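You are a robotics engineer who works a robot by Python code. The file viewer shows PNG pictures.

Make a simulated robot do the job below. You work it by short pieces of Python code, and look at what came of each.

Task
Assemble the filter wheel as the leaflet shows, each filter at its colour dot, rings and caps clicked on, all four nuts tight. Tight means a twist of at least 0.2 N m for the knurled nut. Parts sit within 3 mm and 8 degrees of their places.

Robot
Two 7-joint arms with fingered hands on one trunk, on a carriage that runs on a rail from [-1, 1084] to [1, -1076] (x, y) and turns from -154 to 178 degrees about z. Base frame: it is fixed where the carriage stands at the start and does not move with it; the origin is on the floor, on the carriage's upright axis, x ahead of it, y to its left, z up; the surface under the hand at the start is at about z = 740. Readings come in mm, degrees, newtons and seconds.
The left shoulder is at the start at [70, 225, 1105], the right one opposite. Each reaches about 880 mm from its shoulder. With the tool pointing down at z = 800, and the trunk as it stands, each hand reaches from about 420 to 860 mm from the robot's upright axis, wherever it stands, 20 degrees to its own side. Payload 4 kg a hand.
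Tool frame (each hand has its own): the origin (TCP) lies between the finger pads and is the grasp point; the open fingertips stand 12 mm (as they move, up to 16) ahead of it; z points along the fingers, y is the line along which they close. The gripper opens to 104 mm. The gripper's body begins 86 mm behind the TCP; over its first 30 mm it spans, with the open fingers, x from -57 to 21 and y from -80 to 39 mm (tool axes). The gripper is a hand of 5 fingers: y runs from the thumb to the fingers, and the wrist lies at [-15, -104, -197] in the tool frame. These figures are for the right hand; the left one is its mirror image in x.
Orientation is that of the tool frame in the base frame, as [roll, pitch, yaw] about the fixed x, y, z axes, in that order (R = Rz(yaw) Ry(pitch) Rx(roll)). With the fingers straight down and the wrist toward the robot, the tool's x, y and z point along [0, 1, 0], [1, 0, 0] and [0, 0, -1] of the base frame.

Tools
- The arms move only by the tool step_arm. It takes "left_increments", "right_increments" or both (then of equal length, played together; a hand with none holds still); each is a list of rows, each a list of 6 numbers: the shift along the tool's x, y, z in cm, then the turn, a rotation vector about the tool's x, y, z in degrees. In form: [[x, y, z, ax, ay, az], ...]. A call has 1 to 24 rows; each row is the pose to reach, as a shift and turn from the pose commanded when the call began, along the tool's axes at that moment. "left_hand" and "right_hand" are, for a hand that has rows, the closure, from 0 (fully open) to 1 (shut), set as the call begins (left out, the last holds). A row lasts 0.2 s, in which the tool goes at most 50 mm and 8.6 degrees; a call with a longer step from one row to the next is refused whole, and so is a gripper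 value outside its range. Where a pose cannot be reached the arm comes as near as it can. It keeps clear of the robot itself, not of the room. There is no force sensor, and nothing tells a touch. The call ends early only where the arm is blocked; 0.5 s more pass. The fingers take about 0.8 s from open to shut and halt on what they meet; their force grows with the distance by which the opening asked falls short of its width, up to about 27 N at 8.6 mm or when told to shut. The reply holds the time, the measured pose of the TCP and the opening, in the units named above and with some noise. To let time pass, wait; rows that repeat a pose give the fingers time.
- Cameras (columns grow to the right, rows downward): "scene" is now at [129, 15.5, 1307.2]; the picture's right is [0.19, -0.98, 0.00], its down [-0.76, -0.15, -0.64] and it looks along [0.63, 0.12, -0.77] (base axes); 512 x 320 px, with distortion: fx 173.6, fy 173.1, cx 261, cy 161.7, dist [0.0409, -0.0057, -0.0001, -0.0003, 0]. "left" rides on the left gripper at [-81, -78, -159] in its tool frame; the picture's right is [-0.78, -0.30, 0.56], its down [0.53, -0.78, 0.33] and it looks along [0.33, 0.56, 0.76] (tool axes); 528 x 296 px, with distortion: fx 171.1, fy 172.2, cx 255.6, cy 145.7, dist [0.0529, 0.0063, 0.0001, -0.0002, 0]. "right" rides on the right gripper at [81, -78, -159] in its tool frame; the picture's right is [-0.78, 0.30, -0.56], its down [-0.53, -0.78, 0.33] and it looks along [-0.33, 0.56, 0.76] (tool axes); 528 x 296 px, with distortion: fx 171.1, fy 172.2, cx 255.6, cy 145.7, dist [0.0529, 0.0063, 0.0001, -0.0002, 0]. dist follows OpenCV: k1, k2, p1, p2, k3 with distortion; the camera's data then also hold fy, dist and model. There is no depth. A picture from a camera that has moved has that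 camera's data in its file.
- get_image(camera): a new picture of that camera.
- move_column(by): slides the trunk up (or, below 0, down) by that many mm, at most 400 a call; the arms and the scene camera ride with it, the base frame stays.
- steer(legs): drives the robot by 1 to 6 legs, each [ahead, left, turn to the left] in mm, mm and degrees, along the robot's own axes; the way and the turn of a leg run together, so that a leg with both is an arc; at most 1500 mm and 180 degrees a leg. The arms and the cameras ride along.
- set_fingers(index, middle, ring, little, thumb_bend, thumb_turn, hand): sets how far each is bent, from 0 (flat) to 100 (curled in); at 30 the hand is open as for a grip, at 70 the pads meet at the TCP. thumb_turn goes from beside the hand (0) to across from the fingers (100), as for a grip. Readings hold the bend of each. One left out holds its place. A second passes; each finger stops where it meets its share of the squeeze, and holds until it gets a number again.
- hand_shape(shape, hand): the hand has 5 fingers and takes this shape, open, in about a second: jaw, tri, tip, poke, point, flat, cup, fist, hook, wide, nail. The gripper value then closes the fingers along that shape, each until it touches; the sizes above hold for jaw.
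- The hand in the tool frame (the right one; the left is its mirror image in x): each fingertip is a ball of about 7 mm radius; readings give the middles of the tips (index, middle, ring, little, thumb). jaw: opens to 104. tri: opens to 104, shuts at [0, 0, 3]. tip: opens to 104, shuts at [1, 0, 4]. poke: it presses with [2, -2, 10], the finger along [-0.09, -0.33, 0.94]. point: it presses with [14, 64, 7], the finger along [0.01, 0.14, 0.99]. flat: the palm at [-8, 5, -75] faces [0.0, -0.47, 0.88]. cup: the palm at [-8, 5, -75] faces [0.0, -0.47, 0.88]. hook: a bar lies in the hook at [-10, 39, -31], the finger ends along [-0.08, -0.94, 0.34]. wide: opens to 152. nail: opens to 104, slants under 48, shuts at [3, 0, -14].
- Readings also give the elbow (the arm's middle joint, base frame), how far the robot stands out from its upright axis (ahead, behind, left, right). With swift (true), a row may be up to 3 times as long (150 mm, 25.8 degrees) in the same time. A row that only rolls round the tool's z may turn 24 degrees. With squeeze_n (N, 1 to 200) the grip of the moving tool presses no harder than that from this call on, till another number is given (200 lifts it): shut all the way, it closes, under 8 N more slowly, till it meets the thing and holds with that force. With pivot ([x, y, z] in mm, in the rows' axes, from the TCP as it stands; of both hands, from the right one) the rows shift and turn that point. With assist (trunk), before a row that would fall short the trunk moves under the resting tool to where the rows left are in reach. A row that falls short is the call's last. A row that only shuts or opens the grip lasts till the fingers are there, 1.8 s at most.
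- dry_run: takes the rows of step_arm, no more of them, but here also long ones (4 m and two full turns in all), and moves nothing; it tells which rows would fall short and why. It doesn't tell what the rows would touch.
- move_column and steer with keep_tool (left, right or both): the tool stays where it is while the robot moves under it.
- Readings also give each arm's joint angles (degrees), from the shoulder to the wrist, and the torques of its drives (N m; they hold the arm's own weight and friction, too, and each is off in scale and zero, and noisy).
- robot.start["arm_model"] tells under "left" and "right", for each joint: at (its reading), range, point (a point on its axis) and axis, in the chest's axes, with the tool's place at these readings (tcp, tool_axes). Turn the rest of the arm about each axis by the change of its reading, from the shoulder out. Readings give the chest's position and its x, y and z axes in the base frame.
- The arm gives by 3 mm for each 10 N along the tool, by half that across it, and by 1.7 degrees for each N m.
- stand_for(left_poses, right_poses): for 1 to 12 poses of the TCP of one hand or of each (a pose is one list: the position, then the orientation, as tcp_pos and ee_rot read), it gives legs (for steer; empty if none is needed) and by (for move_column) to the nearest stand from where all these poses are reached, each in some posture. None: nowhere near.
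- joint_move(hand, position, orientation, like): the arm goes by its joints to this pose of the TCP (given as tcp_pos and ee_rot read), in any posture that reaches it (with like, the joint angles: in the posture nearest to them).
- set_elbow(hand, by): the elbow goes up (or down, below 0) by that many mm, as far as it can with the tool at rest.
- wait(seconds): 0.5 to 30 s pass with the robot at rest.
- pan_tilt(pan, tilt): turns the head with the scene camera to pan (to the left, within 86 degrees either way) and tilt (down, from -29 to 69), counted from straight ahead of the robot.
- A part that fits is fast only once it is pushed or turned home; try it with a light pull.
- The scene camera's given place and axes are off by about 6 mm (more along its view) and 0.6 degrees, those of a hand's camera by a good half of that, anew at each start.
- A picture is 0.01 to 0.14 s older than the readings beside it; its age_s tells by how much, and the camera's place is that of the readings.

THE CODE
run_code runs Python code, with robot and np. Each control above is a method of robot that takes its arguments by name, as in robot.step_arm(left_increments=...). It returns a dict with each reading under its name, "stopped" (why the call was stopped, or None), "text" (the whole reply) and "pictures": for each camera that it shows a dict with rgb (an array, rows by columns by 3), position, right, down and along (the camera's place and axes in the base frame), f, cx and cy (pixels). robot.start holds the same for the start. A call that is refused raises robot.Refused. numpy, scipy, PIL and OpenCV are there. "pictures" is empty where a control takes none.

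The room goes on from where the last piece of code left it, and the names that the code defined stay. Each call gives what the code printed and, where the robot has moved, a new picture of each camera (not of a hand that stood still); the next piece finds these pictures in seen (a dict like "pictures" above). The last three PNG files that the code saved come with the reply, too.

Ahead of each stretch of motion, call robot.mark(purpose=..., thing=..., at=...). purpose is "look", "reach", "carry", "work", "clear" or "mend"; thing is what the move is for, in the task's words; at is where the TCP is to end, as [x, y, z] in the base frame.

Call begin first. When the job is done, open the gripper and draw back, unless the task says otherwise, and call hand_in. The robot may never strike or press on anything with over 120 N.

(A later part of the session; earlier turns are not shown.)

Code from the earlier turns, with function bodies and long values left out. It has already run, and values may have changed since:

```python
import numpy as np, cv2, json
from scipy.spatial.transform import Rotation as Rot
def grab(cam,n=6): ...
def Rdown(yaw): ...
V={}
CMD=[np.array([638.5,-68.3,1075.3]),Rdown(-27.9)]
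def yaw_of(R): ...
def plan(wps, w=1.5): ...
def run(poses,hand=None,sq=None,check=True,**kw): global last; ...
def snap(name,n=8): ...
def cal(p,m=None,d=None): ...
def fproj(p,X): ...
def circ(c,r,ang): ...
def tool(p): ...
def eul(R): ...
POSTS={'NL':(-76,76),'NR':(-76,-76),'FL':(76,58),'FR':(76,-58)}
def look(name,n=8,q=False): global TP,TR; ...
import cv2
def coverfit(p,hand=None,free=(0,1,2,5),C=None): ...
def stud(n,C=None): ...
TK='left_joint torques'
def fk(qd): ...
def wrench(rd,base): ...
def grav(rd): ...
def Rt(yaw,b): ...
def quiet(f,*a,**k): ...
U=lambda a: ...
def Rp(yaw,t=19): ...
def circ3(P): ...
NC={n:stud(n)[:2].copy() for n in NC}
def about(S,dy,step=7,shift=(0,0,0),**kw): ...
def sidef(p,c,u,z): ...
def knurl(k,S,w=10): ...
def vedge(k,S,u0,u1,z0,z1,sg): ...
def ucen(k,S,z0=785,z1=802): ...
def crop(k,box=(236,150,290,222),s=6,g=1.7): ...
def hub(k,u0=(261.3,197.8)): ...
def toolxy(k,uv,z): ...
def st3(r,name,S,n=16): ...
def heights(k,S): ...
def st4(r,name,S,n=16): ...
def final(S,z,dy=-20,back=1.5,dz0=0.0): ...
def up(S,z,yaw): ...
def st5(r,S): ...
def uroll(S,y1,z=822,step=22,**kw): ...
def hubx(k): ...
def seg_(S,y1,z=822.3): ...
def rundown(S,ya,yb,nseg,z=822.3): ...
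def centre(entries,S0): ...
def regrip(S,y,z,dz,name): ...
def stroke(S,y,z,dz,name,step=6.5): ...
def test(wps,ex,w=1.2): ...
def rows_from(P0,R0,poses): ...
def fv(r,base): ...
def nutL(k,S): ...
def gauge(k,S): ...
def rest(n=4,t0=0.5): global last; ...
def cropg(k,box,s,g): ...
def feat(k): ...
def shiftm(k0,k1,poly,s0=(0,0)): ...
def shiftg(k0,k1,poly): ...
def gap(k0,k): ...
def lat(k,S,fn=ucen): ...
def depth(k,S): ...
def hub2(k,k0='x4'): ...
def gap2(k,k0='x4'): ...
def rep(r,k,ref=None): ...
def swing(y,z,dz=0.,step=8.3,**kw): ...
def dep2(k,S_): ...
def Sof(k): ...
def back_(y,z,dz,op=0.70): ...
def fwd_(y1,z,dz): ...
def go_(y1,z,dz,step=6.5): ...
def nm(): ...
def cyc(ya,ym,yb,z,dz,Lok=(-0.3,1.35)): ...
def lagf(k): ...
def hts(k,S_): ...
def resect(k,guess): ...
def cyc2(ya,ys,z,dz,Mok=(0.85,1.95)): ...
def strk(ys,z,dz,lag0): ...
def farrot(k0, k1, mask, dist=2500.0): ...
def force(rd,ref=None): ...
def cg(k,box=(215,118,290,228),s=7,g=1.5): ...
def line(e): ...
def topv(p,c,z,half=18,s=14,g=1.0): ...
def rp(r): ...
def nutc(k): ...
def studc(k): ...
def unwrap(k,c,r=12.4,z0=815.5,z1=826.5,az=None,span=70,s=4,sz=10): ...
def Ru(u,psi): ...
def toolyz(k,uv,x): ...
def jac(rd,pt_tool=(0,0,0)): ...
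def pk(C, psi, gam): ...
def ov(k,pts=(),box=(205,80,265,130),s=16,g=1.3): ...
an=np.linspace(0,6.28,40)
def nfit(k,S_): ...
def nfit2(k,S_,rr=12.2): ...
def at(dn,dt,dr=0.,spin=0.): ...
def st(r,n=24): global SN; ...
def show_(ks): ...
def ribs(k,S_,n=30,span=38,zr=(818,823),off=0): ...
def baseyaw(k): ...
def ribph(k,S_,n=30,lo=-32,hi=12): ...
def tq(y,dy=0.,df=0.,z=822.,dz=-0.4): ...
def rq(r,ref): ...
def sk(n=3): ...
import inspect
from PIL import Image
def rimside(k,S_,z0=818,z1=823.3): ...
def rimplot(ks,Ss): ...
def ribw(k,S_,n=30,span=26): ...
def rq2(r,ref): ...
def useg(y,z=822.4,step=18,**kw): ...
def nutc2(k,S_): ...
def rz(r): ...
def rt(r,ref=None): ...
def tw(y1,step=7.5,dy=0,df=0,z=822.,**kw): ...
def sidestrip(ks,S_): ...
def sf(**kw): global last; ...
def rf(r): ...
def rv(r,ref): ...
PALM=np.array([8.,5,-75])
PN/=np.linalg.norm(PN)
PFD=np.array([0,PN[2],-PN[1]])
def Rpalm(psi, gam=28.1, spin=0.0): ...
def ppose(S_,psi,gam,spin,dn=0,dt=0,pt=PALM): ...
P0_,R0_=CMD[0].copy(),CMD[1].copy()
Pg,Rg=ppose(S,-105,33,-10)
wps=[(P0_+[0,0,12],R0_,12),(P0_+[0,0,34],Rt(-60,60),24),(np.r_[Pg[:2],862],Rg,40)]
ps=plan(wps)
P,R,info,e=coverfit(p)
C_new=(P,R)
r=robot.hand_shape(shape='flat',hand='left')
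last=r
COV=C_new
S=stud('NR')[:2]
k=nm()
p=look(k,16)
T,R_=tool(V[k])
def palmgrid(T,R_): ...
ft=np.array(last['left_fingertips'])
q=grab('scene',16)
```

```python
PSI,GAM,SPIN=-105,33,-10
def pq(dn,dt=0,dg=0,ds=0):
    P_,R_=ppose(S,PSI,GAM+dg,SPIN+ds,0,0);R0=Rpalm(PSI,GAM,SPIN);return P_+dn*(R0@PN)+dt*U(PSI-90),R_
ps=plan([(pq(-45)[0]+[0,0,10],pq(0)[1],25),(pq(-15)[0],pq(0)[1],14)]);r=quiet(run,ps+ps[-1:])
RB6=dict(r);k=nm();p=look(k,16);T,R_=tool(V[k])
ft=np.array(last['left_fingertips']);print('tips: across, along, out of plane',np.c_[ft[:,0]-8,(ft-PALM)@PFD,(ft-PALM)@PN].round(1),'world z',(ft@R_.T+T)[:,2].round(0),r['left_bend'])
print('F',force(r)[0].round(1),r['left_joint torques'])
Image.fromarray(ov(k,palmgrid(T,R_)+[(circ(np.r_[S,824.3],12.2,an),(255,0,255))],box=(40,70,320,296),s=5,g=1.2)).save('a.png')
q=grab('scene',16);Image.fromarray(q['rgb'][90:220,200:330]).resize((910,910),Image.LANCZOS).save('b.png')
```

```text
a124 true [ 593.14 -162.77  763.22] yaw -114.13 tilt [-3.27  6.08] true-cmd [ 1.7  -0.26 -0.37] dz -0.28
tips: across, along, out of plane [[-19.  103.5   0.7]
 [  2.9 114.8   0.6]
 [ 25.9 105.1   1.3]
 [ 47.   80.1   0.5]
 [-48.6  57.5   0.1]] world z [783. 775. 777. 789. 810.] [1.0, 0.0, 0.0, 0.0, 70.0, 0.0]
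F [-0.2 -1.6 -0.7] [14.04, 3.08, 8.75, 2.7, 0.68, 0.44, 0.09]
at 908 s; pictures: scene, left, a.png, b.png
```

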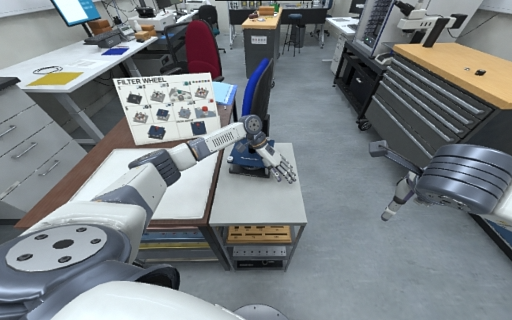

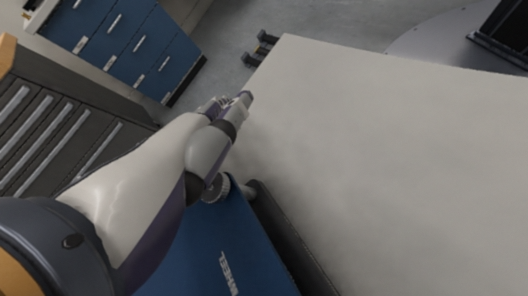

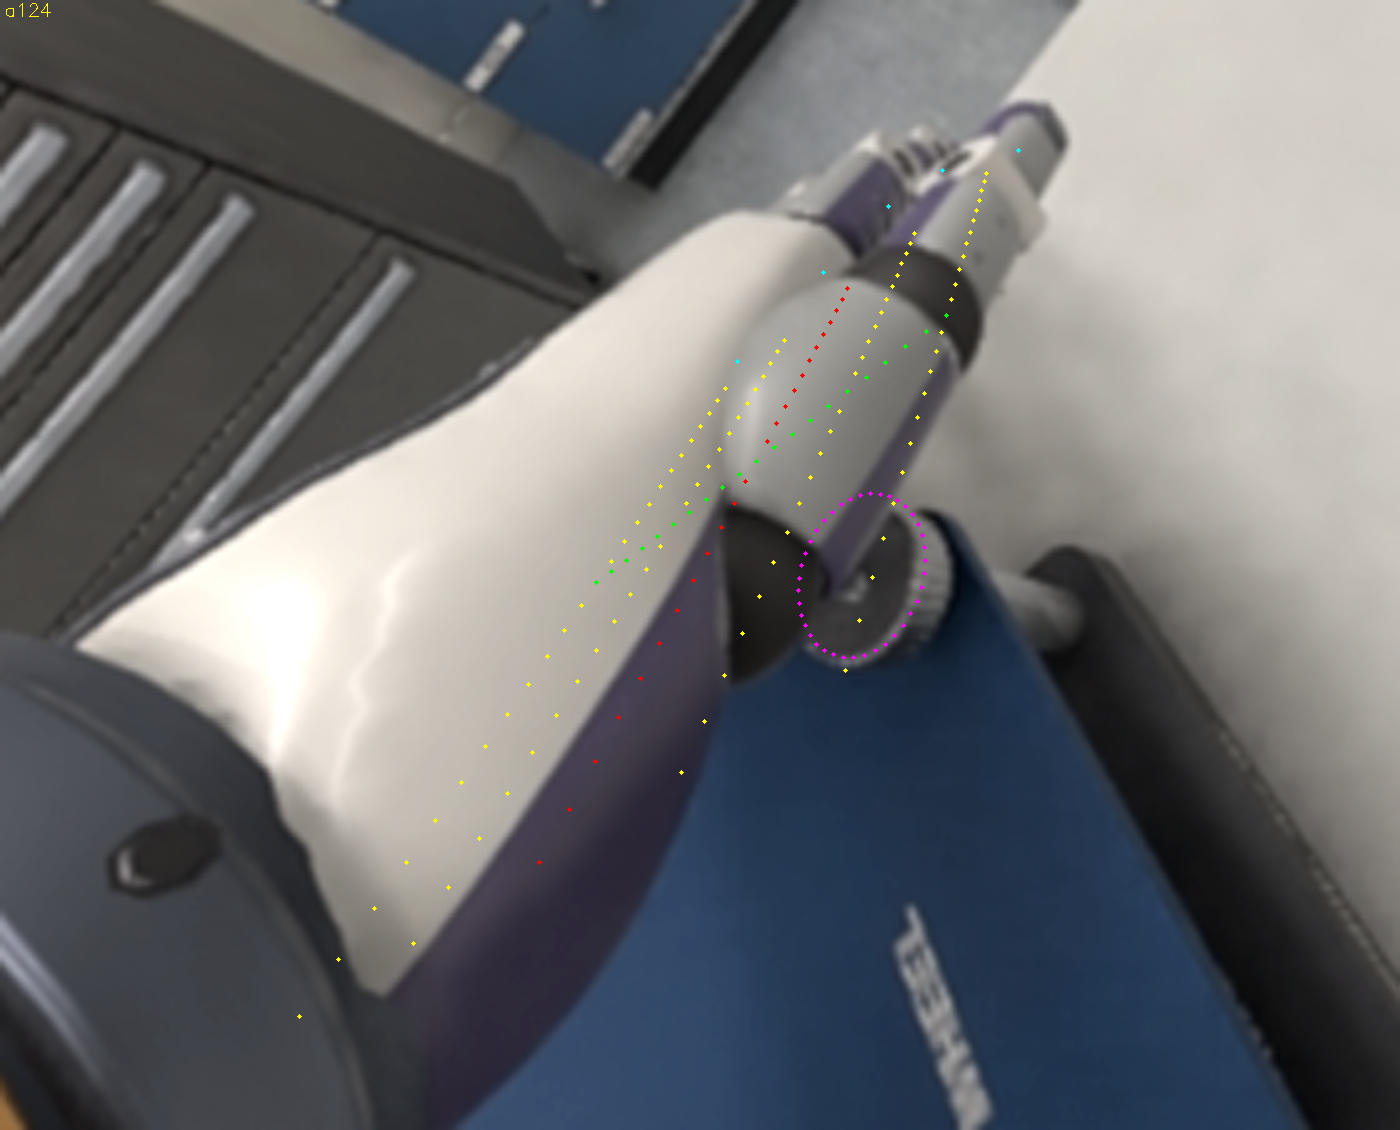

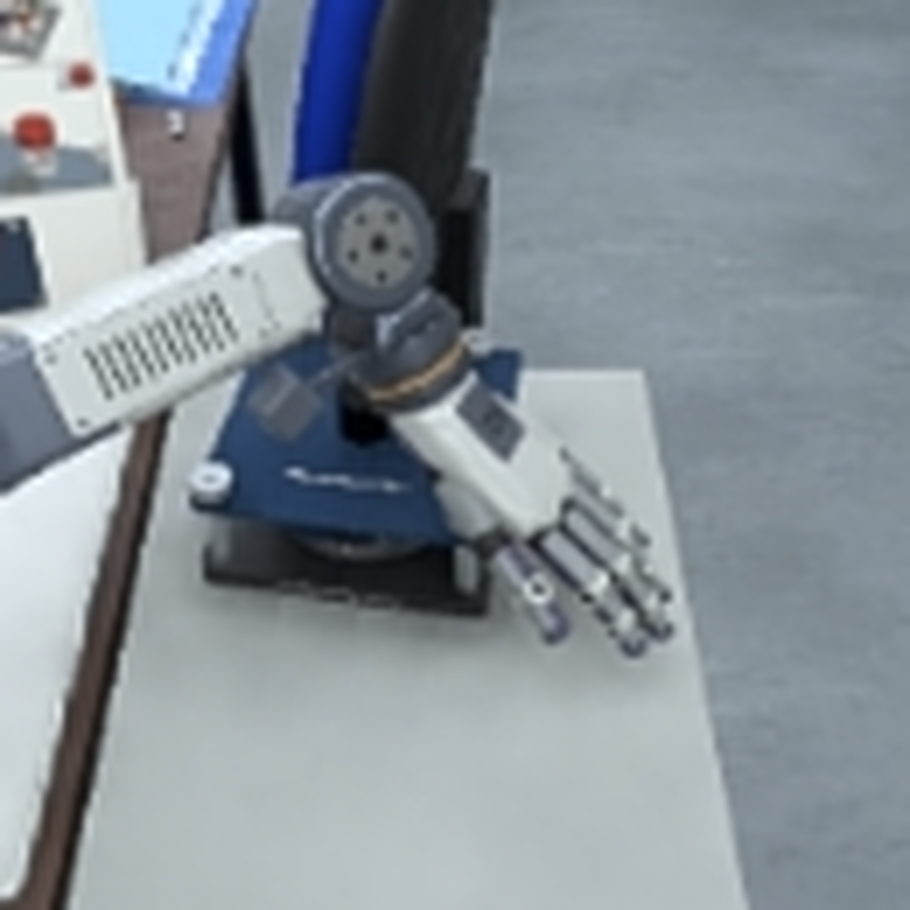

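```python
import time,inspect
p=look('a125',6)
from PIL import Image
Image.fromarray(p['rgb']).resize((1584,888),Image.LANCZOS).save('/tmp/a.png')
q=grab('scene',4);Image.fromarray(q['rgb']).resize((1536,960),Image.LANCZOS).save('/tmp/b.png')
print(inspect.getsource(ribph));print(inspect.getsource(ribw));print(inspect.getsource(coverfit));print(type(RB6),TK)
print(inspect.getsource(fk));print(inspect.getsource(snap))
```

```text
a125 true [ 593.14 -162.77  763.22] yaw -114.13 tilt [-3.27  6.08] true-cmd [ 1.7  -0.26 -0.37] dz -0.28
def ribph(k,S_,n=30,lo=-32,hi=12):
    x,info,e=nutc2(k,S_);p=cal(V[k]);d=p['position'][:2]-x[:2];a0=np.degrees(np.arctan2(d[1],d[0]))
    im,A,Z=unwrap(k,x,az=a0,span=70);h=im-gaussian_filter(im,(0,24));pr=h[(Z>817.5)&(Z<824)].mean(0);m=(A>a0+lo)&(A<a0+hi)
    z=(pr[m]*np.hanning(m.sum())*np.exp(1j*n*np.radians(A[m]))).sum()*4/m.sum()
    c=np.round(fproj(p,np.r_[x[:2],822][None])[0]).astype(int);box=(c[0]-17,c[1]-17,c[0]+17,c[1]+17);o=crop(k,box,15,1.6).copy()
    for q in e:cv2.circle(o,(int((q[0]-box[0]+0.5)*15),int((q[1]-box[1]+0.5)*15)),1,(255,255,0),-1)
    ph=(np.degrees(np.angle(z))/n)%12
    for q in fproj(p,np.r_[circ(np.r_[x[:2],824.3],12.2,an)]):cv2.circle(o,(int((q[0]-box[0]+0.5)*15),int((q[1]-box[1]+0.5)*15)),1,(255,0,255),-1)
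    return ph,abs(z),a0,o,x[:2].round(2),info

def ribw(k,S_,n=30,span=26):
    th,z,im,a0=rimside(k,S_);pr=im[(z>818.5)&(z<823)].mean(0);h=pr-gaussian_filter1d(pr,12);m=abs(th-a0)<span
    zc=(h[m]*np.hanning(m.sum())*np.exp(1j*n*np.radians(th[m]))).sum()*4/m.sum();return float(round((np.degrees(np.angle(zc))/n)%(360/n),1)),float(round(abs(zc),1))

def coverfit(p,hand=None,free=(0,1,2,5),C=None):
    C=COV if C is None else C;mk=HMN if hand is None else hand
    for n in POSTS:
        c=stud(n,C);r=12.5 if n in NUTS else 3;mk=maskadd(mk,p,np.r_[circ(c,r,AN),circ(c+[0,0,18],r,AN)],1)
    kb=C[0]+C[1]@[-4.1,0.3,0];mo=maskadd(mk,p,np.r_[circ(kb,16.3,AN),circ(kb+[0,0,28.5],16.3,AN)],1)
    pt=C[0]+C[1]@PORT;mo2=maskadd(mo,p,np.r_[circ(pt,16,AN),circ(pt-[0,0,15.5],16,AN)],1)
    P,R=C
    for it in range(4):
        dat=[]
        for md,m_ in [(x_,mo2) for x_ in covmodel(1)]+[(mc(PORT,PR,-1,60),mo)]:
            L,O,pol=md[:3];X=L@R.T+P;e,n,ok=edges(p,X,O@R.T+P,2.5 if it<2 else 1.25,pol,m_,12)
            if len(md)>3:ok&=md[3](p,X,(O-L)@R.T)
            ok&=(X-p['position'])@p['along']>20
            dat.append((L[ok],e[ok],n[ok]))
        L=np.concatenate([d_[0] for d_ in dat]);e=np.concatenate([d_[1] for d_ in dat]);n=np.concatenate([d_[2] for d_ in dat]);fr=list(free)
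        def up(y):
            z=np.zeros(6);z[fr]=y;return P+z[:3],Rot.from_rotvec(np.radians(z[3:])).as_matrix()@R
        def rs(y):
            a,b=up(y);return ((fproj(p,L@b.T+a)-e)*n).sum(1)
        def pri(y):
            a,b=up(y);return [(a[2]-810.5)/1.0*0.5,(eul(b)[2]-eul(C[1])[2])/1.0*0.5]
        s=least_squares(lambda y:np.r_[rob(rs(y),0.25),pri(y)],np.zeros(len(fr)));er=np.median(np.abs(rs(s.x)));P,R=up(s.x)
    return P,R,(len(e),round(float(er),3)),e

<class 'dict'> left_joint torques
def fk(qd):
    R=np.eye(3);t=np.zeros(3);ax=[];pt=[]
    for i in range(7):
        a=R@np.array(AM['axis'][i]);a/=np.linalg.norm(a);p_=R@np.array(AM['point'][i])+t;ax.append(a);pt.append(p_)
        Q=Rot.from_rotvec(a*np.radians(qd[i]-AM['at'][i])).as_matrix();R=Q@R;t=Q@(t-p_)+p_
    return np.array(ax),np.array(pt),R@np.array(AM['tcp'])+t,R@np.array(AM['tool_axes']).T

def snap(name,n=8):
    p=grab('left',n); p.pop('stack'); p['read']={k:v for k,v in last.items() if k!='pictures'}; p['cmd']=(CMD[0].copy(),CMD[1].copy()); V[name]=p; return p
at 908 s; pictures: a.png, b.png
```

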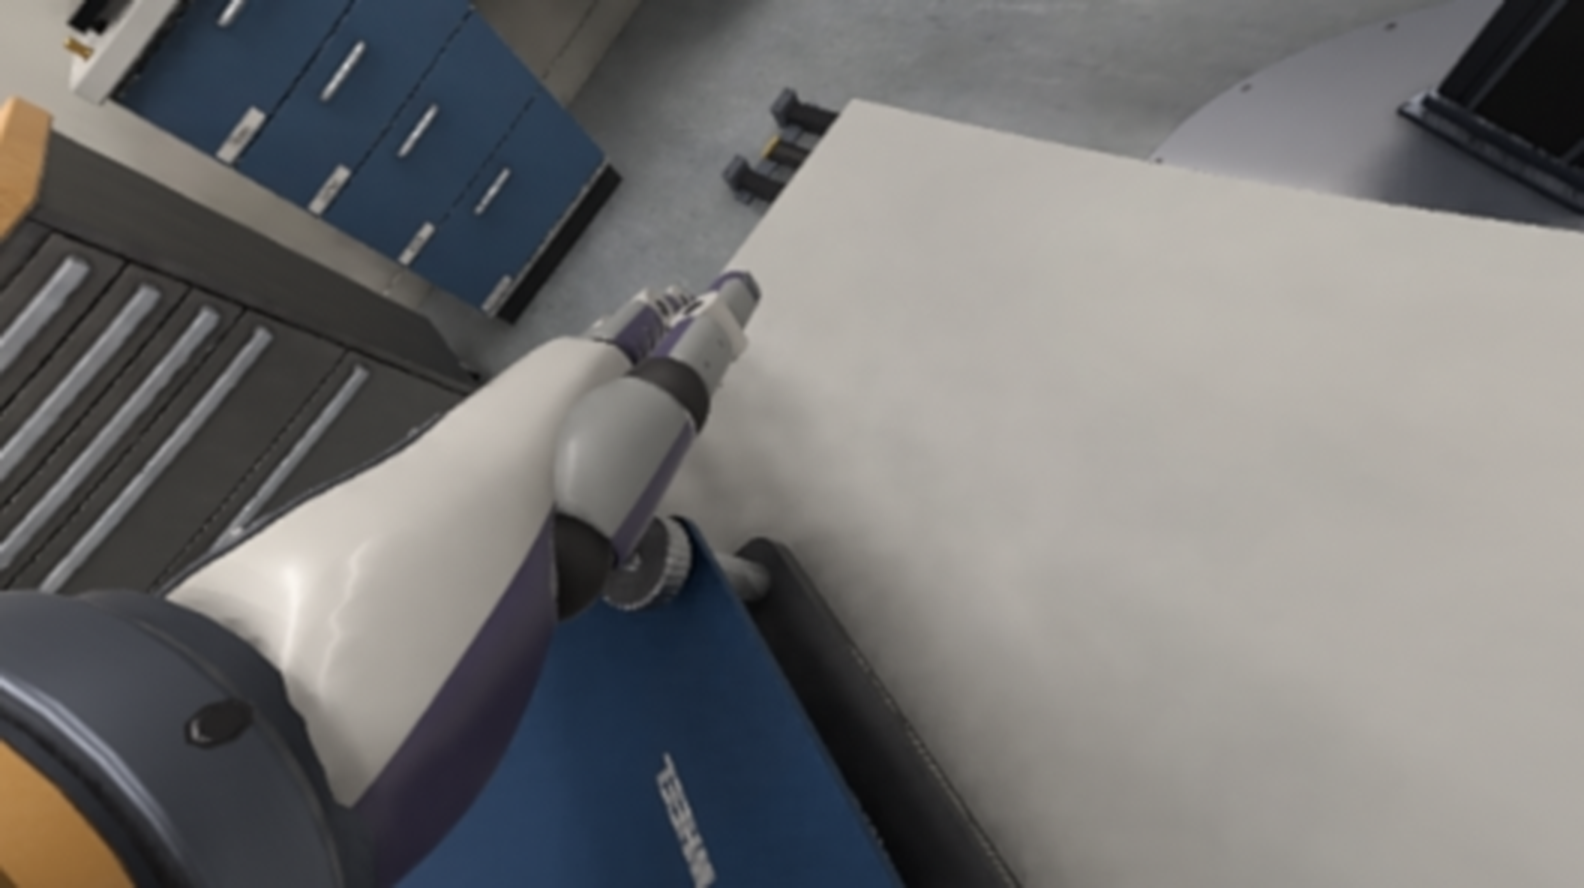

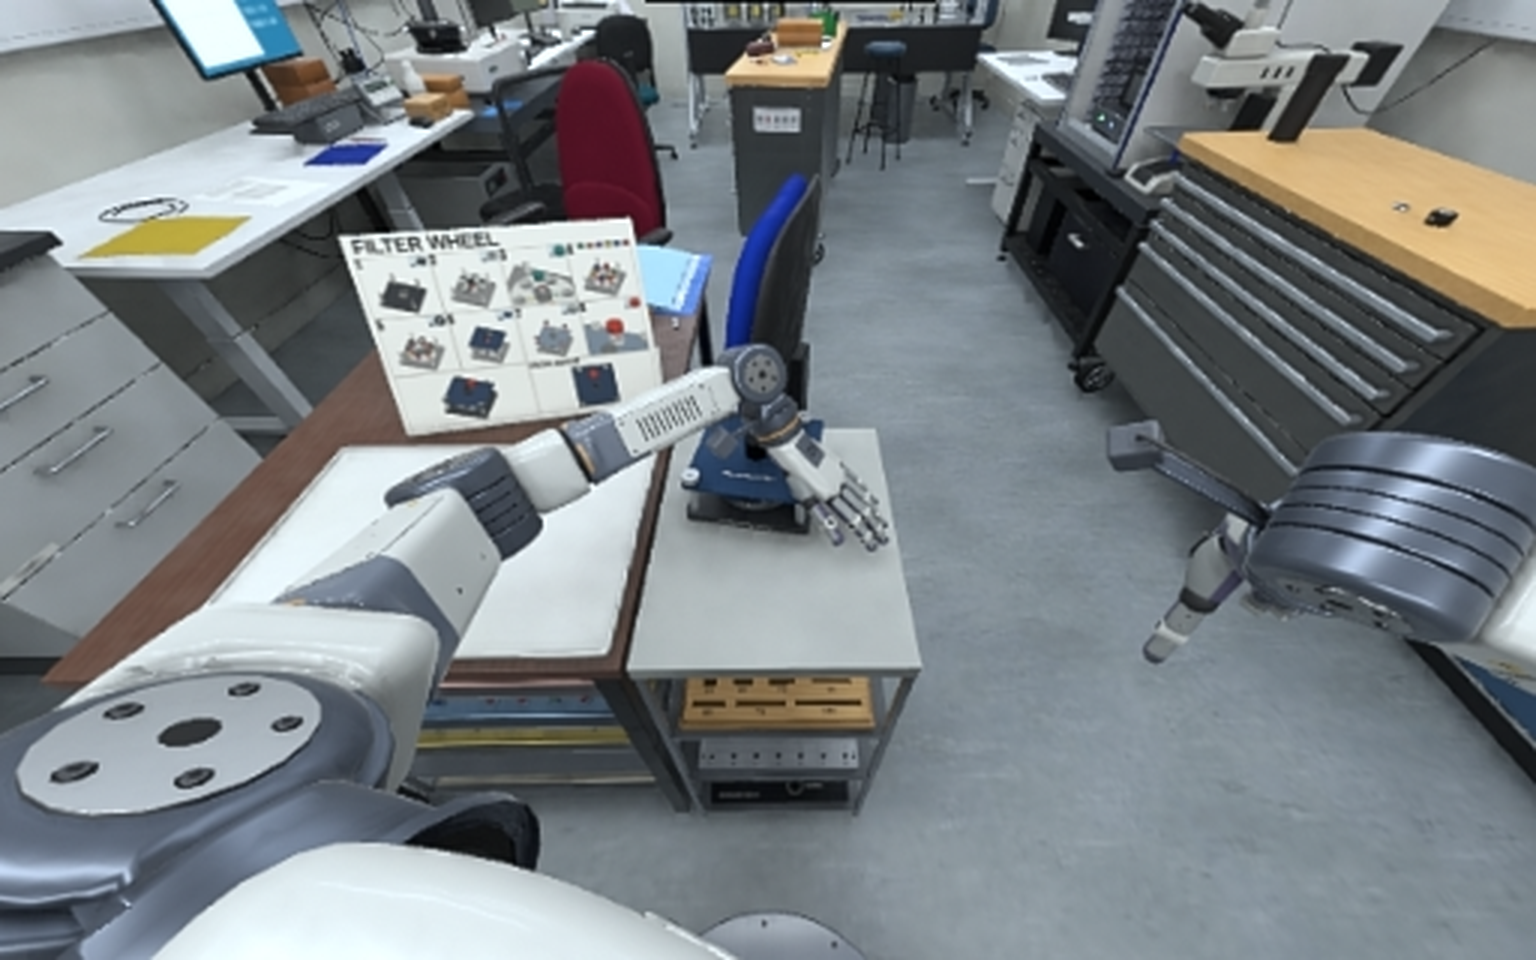

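```python
def pforce(rd,ref,Xw=None):
    # force ON the nut, world frame, assuming contact at the rim point
    ax,pt,tcp,Rt_=fk(rd['left_joint angles']);dt=np.array(rd[TK])-grav(rd)-(np.array(ref[TK])-grav(ref))
    Rw=Rot.from_euler('xyz',rd['left_ee_rot'],degrees=True).as_matrix()
    if Xw is None:Xw=np.r_[S[:2],824.3]+12*U(PSI)
    loc=Rw.T@(Xw-np.array(rd['left_tcp_pos'])-[1.2,-0.9,0])
    J=np.array([np.cross(ax[i],(tcp+Rt_@loc-pt[i])/1000) for i in range(7)])
    w=1/np.array([0.5,0.5,0.3,0.3,0.12,0.12,0.1]);F=np.linalg.lstsq(J*w[:,None],dt*w,rcond=None)[0]
    Fw=Rw@Rt_.T@F
    return Fw,dt-J@F,loc,Rw
def prep(ref,rd=None):
    rd=last if rd is None else rd
    Fw,res,loc,Rw=pforce(rd,ref);n=Rw@PN;t=U(PSI-90)
    dR=Rot.from_matrix(Rw@CMD[1].T).as_rotvec(degrees=True)
    print('Fw',Fw.round(1),'N %.1f  Ft %.1f  Frad %.1f'%(Fw@n,Fw@t,Fw@U(PSI)),'res',res.round(2))
    print('  contact in palm (across,along,normal)',np.round([(loc-PALM)[0],(loc-PALM)@PFD,(loc-PALM)@PN],1),'slope %.1f az %.1f'%(np.degrees(np.arccos(-n[2])),np.degrees(np.arctan2(-n[1],-n[0]))),'dR',dR.round(1),'tips z',np.round((np.array(rd['left_fingertips'])@Rw.T+rd['left_tcp_pos'])[:,2],0))
    return Fw
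robot.mark(purpose='work',thing='near-right knurled nut',at=[float(v) for v in pq(0)[0]])
run(plan([(*pq(-6),6),(*pq(2),3)]));prep(RB6);print(last['left_bend'])
p=look('a126',4);Image.fromarray(p['rgb'][100:260,140:330]).resize((1140,960),Image.LANCZOS).save('/tmp/a.png')
```

```text
t 909.8 tcp [ 594.8 -152.1  748.9] yaw -114.1 rot [-175.8, 5.5, -23.7] cmd [ 593.84 -153.57  749.34] w 96.0  
Fw [-0.3  0.7  1.3] N -0.8  Ft 0.5  Frad -0.5 res [-0.18  0.62 -0.11  0.36 -0.01  0.08  0.02]
  contact in palm (across,along,normal) [-1.8  1.3 -3.1] slope 32.7 az -105.1 dR [-0.2  0.2 -0.3] tips z [768. 760. 763. 775. 796.]
[1.0, 0.0, 0.0, 0.0, 70.0, 0.0]
a126 true [ 594.83 -152.76  749.  ] yaw -114.10 tilt [-3.33  5.97] true-cmd [ 0.99  0.81 -0.34] dz -0.22
at 910 s; pictures: scene, left, a.png
```

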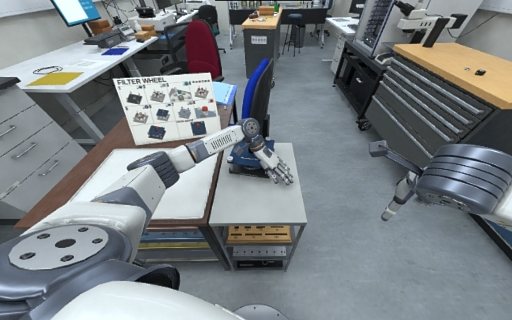

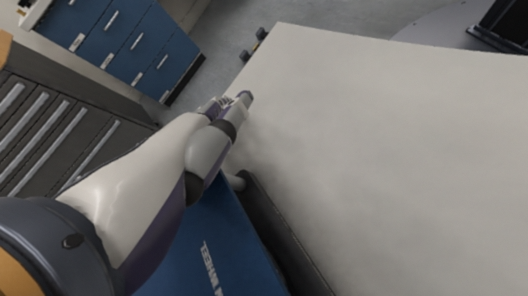

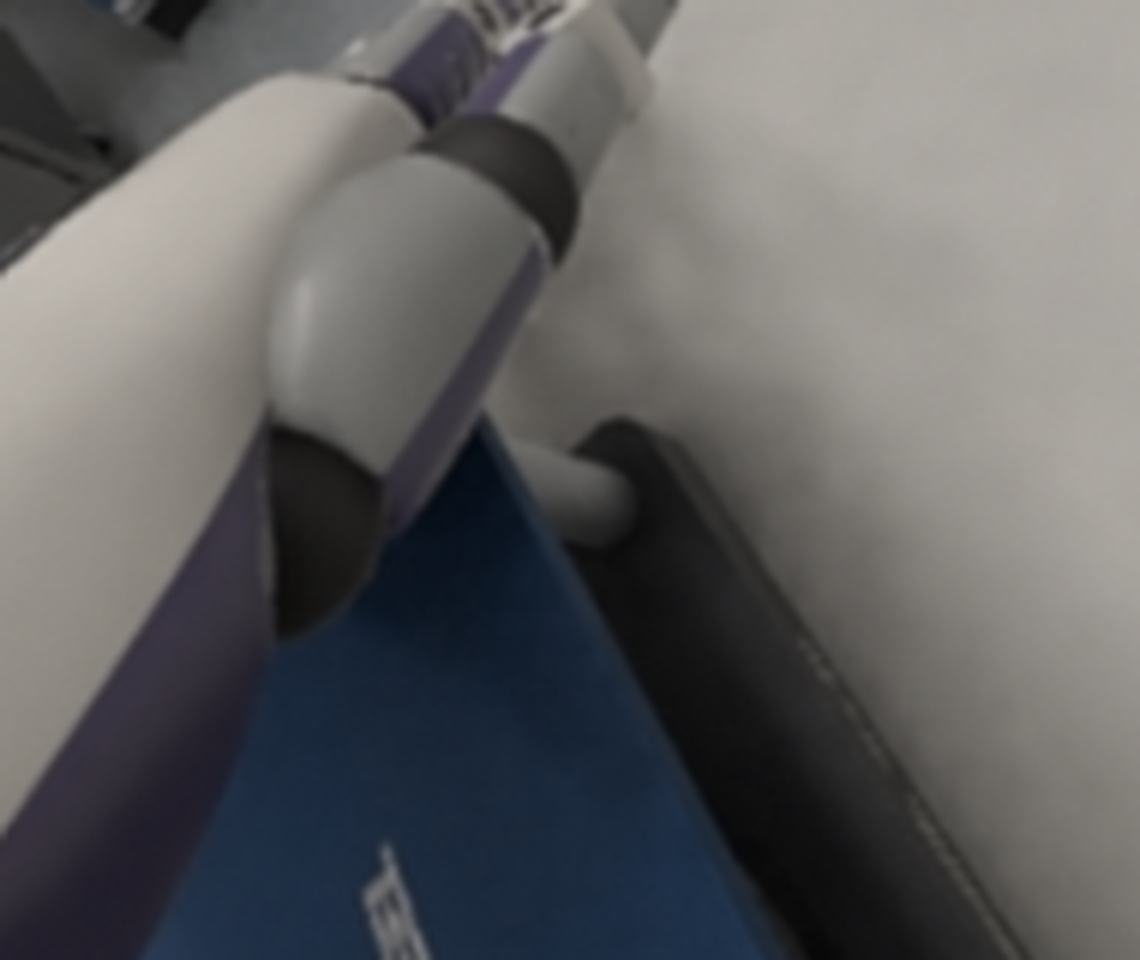

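```python
RB7={k:v for k,v in last.items() if k!='pictures'}
run(plan([(*pq(7),2.5)]));prep(RB6);prep(RB7);print(last['left_bend'])
```

```text
t 910.9 tcp [ 594.9 -151.8  746.3] yaw -114.1 rot [-175.7, 5.5, -23.7] cmd [ 594.54 -150.94  745.14] w 96.0  
Fw [ 0.7  2.1 -1.1] N 2.2  Ft -0.1  Frad -2.3 res [-0.27  0.48 -0.04  0.21  0.02  0.07  0.04]
  contact in palm (across,along,normal) [-2.   0.1 -5.4] slope 32.8 az -105.1 dR [-0.1  0.1 -0.3] tips z [766. 758. 760. 772. 793.]
Fw [ 1.   1.5 -2.4] N 3.0  Ft -0.6  Frad -1.7 res [-0.09 -0.14  0.07 -0.15  0.03 -0.02  0.02]
  contact in palm (across,along,normal) [-2.   0.1 -5.4] slope 32.8 az -105.1 dR [-0.1  0.1 -0.3] tips z [766. 758. 760. 772. 793.]
[1.0, 0.0, 0.0, 0.0, 32.0, 0.0]
at 911 s; pictures: scene, left
```

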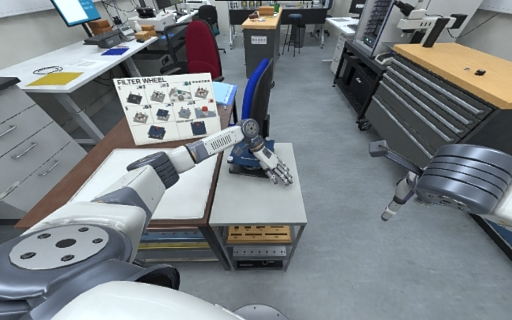

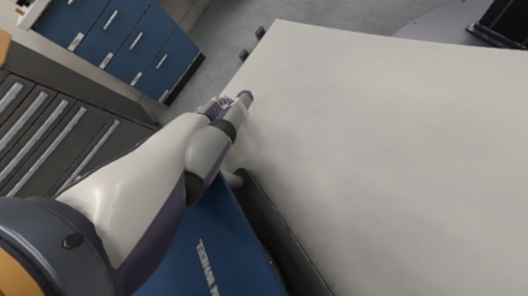

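```python
run(plan([(*pq(17),4)]));prep(RB7);print(last['left_bend'])
```

```text
t 912.2 tcp [ 594.9 -150.1  743.7] yaw -113.9 rot [-175.2, 4.8, -23.5] cmd [ 595.95 -145.68  736.76] w 96.0  
Fw [  2.2   6.9 -12.3] N 14.2  Ft -0.3  Frad -7.2 res [ 1.82 -1.06 -0.46 -0.45 -0.09 -0.2  -0.01]
  contact in palm (across,along,normal) [-0.7 -0.6 -8.2] slope 33.2 az -106.1 dR [ 0.  -0.7 -0.1] tips z [762. 754. 757. 769. 790.]
[1.0, 0.0, 0.0, 0.0, 70.0, 0.0]
at 912 s; pictures: scene
```

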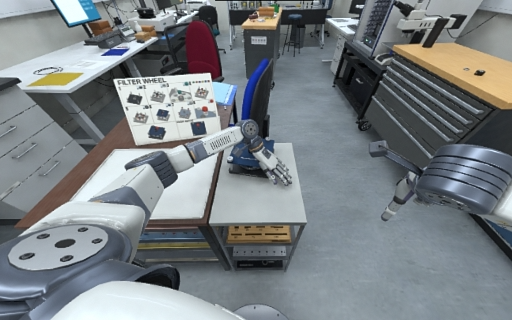

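```python
p=look('a127',6)
ims=[]
for k in ['a126','a127']:
    pp=cal(V[k]);im=cv2.resize(pp['rgb'][130:296,170:350],None,fx=5,fy=5,interpolation=cv2.INTER_CUBIC);im=(255*(im/255.)**0.6).astype(np.uint8)
    h=87.2
    for z in (0.8,-3):
        L=np.array([[-h,y,z] for y in np.linspace(-h,h,40)]);X=L@COV[1].T+COV[0]
        ok=(X-pp['position'])@pp['along']>10
        for q in fproj(pp,X[ok]):cv2.circle(im,(int((q[0]-170+.5)*5),int((q[1]-130+.5)*5)),1,(255,255,0),-1)
    for q in fproj(pp,circ(np.r_[S[:2],824.3],12.2,an)):cv2.circle(im,(int((q[0]-170+.5)*5),int((q[1]-130+.5)*5)),1,(255,0,255),-1)
    ims.append(im)
Image.fromarray(np.concatenate(ims,1)).save('/tmp/a.png')
q=grab('scene',6);Image.fromarray(q['rgb'][120:220,215:315]).resize((900,900),Image.LANCZOS).save('/tmp/b.png')
```

```text
a127 true [ 596.09 -149.63  743.73] yaw -113.94 tilt [-2.36  6.16] true-cmd [ 0.14 -3.95  6.98] dz -0.08
at 912 s; pictures: a.png, b.png
```

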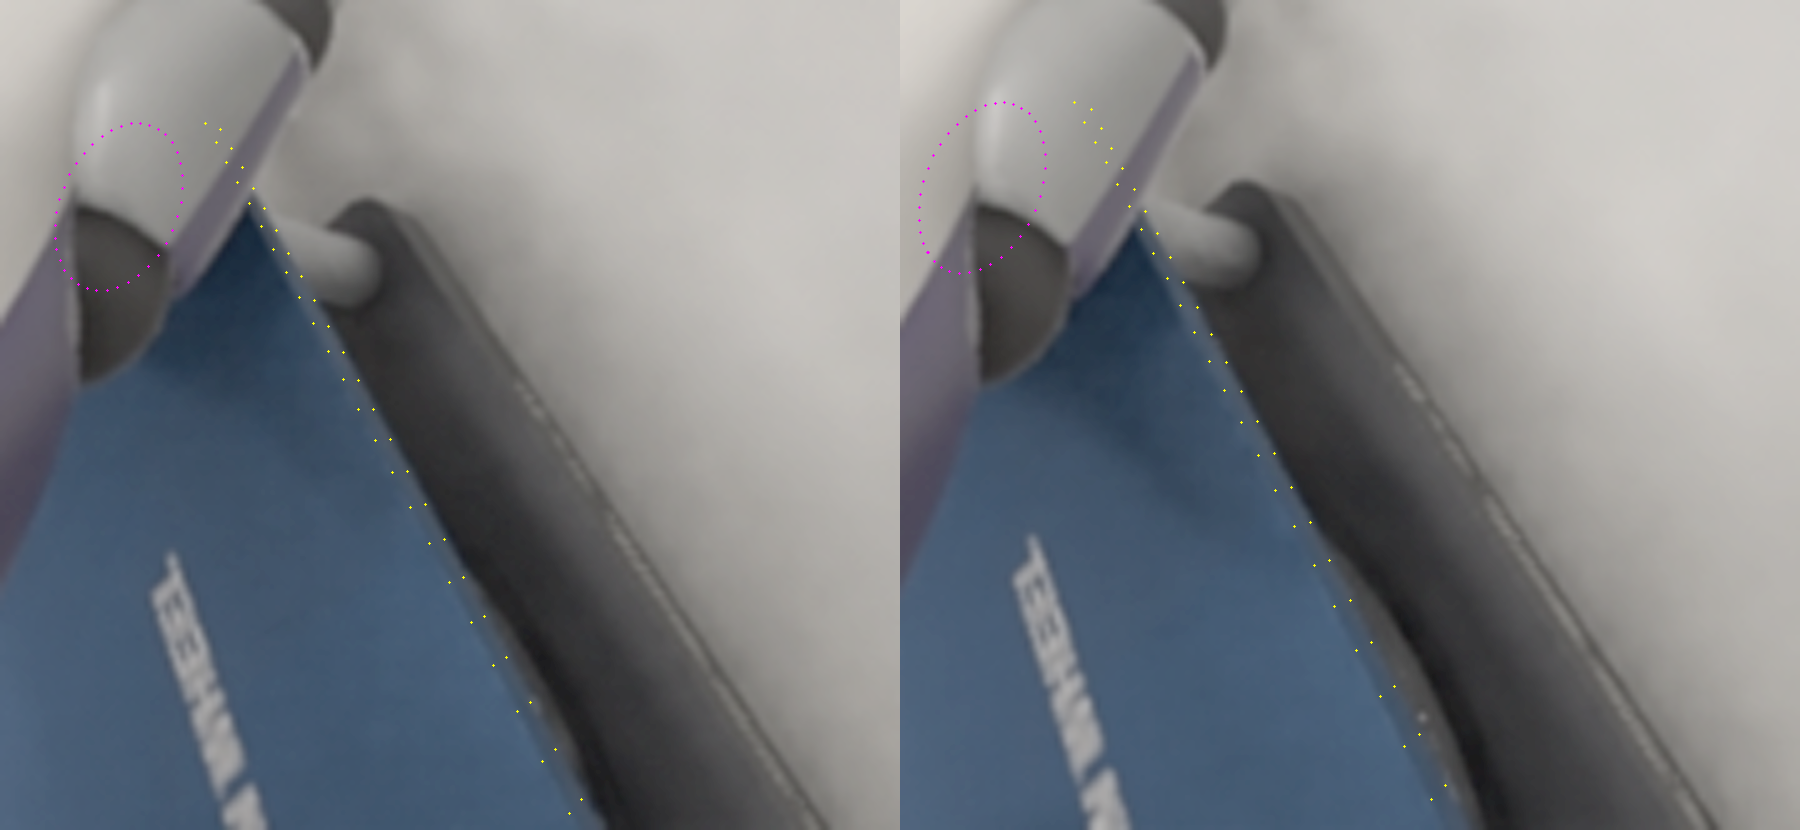

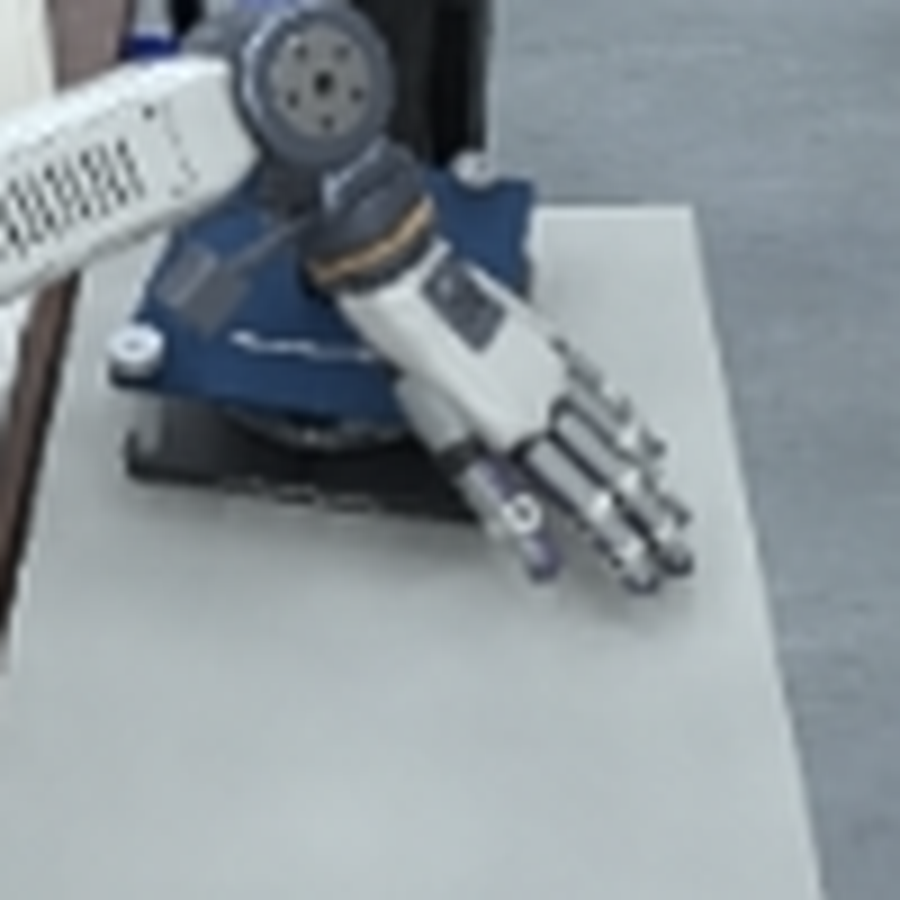

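```python
run(plan([(*pq(29),4)]));prep(RB7);print(last['left_bend'])
```

```text
t 913.7 tcp [ 597.4 -148.5  743. ] yaw -114.1 rot [-174.7, 4.1, -23.7] cmd [ 597.64 -139.37  726.69] w 96.0  
Fw [  6.3  15.  -26.6] N 31.2  Ft -2.2  Frad -16.1 res [ 1.79 -1.02 -0.4  -0.18 -0.18 -0.21  0.05]
  contact in palm (across,along,normal) [-1.3  0.5 -9.6] slope 33.6 az -107.5 dR [ 0.2 -1.5 -0.4] tips z [760. 753. 756. 769. 788.]
[1.0, 0.0, 0.0, 0.0, 70.0, 0.0]
at 914 s; pictures: scene
```

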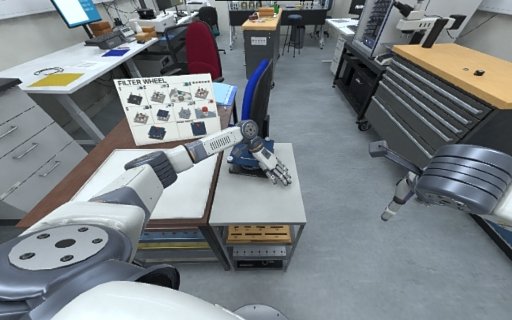

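```python
def edgeview(ks,box=(170,130,350,296),z_=5):
    ims=[]
    for k in ks:
        pp=cal(V[k]);im=cv2.resize(pp['rgb'][box[1]:box[3],box[0]:box[2]],None,fx=z_,fy=z_,interpolation=cv2.INTER_CUBIC);im=(255*(im/255.)**0.6).astype(np.uint8)
        h=87.2;s_=np.linspace(-h,h,40)
        L=np.array([[a,b,0.8] for y in s_ for a,b in ((-h,y),(h,y),(y,h),(y,-h))]);X=L@COV[1].T+COV[0]
        X=np.r_[X,np.concatenate([circ(np.r_[stud(n)[:2],824.3],12.2,an) for n in ('NL','NR','FL','FR')])]
        ok=(X-pp['position'])@pp['along']>10
        for q in fproj(pp,X[ok]):
            if abs(q).max()<2000:cv2.circle(im,(int((q[0]-box[0]+.5)*z_),int((q[1]-box[1]+.5)*z_)),1,(255,255,0),-1)
        ims.append(im)
    Image.fromarray(np.concatenate(ims,1)).save('/tmp/a.png')
run(plan([(*pq(42),4)]));prep(RB7);p=look('a128',4);edgeview(['a127','a128'])
```

```text
t 915.3 tcp [ 596.8 -149.7  742.4] yaw -114.4 rot [-174.5, 3.5, -24.1] cmd [ 599.48 -132.53  715.79] w 96.0  
Fw [  8.5  24.  -44. ] N 50.8  Ft -2.0  Frad -25.4 res [ 2.27 -0.33 -0.78  0.62 -0.37 -0.13  0.01]
  contact in palm (across,along,normal) [-0.3 -1.3 -9.2] slope 33.8 az -108.9 dR [ 0.1 -2.2 -0.8] tips z [759. 752. 755. 768. 787.]
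a128 true [ 597.11 -148.23  742.43] yaw -114.40 tilt [-0.77  6.33] true-cmd [ -2.37 -15.7   26.64] dz -0.06
at 915 s; pictures: scene, a.png
```

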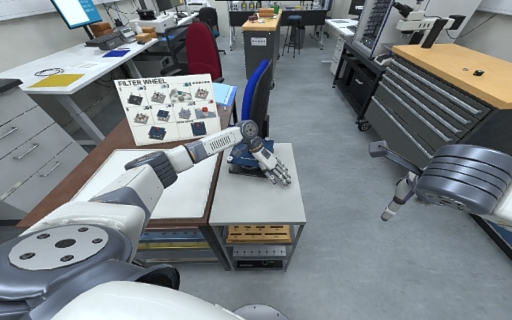

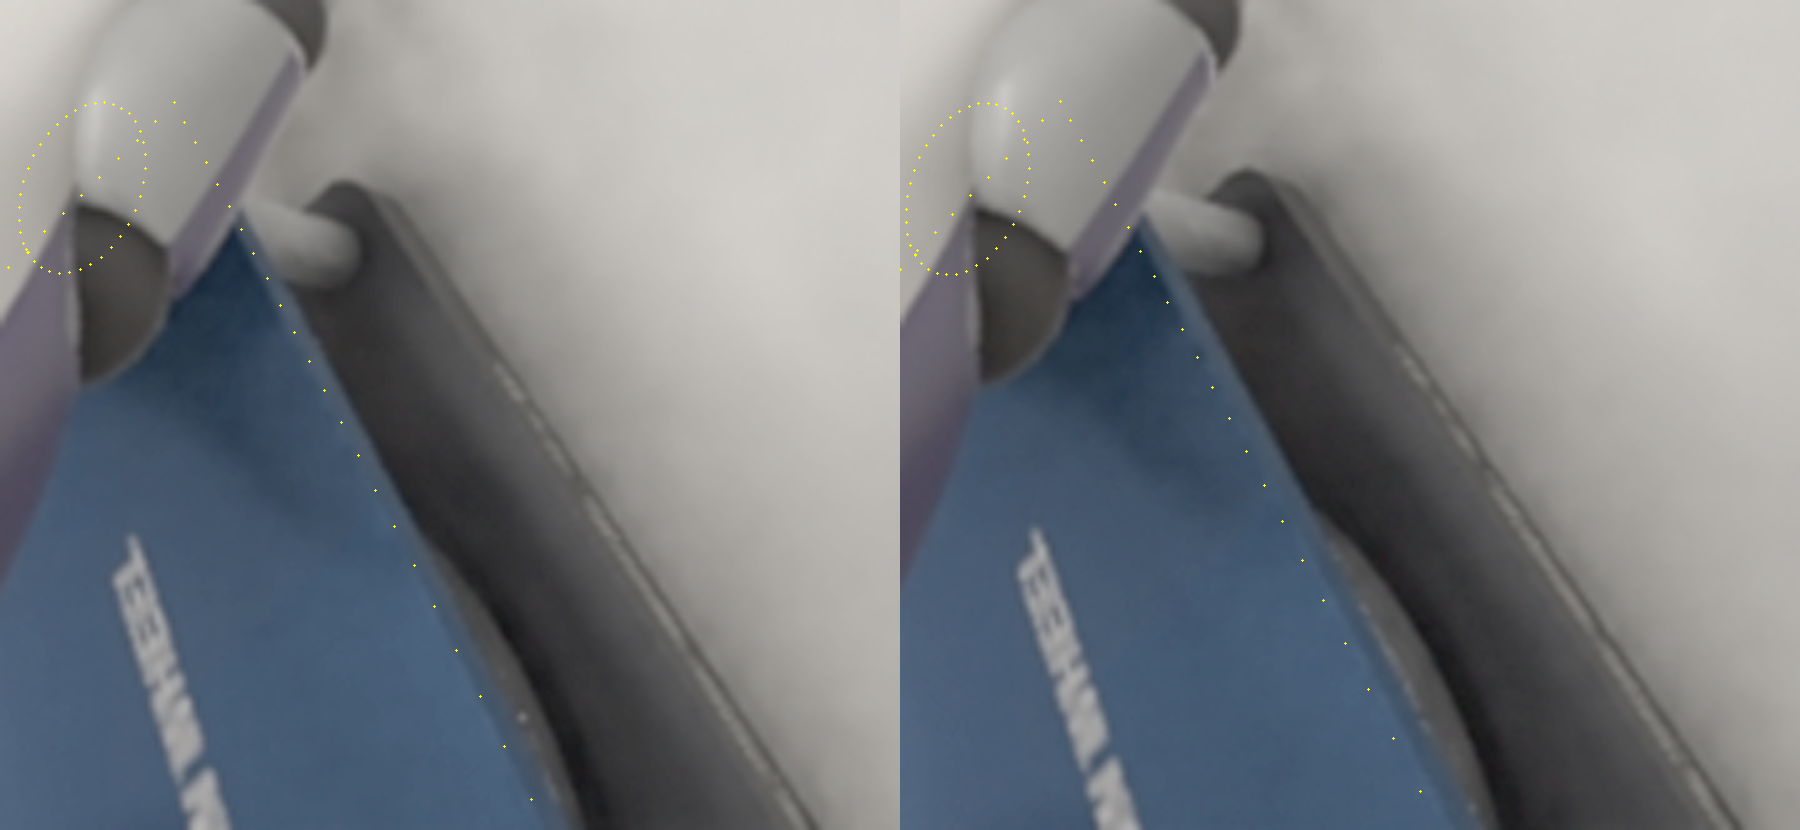

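```python
def tpos(rd=None):
    rd=last if rd is None else rd
    Rw=Rot.from_euler('xyz',rd['left_ee_rot'],degrees=True).as_matrix()
    return (np.array(rd['left_tcp_pos'])+Rw@PALM-np.r_[S[:2],824.3])@U(PSI-90)
print('t0',tpos())
for dt in (6,12):
    run(plan([(*pq(42,dt),2.0)],w=1));F=prep(RB7);print('dt',dt,'tpos %.1f'%tpos())
p=look('a129',4);edgeview(['a128','a129'])
```

```text
t0 0.9565749310813206
t 916.6 tcp [ 595.5 -148.5  743.1] yaw -113.8 rot [-174.5, 4.4, -23.4] cmd [ 593.68 -130.98  715.79] w 96.0  
Fw [ -0.8  27.7 -42.8] N 50.2  Ft 7.9  Frad -26.6 res [ 3.05 -1.06 -0.92  0.02 -0.3  -0.26  0.08]
  contact in palm (across,along,normal) [-0.1 -0.4 -9.2] slope 33.9 az -106.8 dR [ 0.5 -1.3 -0.1] tips z [760. 752. 755. 768. 787.]
dt 6 tpos 1.2
t 917.9 tcp [ 587.9 -146.   742.2] yaw -114.2 rot [-174.4, 4.6, -23.7] cmd [ 587.88 -129.42  715.79] w 96.0  
Fw [  8.2  25.  -41.7] N 49.2  Ft -1.4  Frad -26.3 res [ 2.29 -1.58 -0.36 -0.11 -0.35 -0.28 -0.17]
  contact in palm (across,along,normal) [  7.6  -2.1 -10. ] slope 34.0 az -106.8 dR [ 0.7 -1.2 -0.4] tips z [759. 751. 754. 767. 786.]
dt 12 tpos 9.0
a129 true [ 587.7  -144.28  742.02] yaw -114.31 tilt [-1.9   6.97] true-cmd [ -0.18 -14.85  26.23] dz 0.42
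at 918 s; pictures: scene, left, a.png
```

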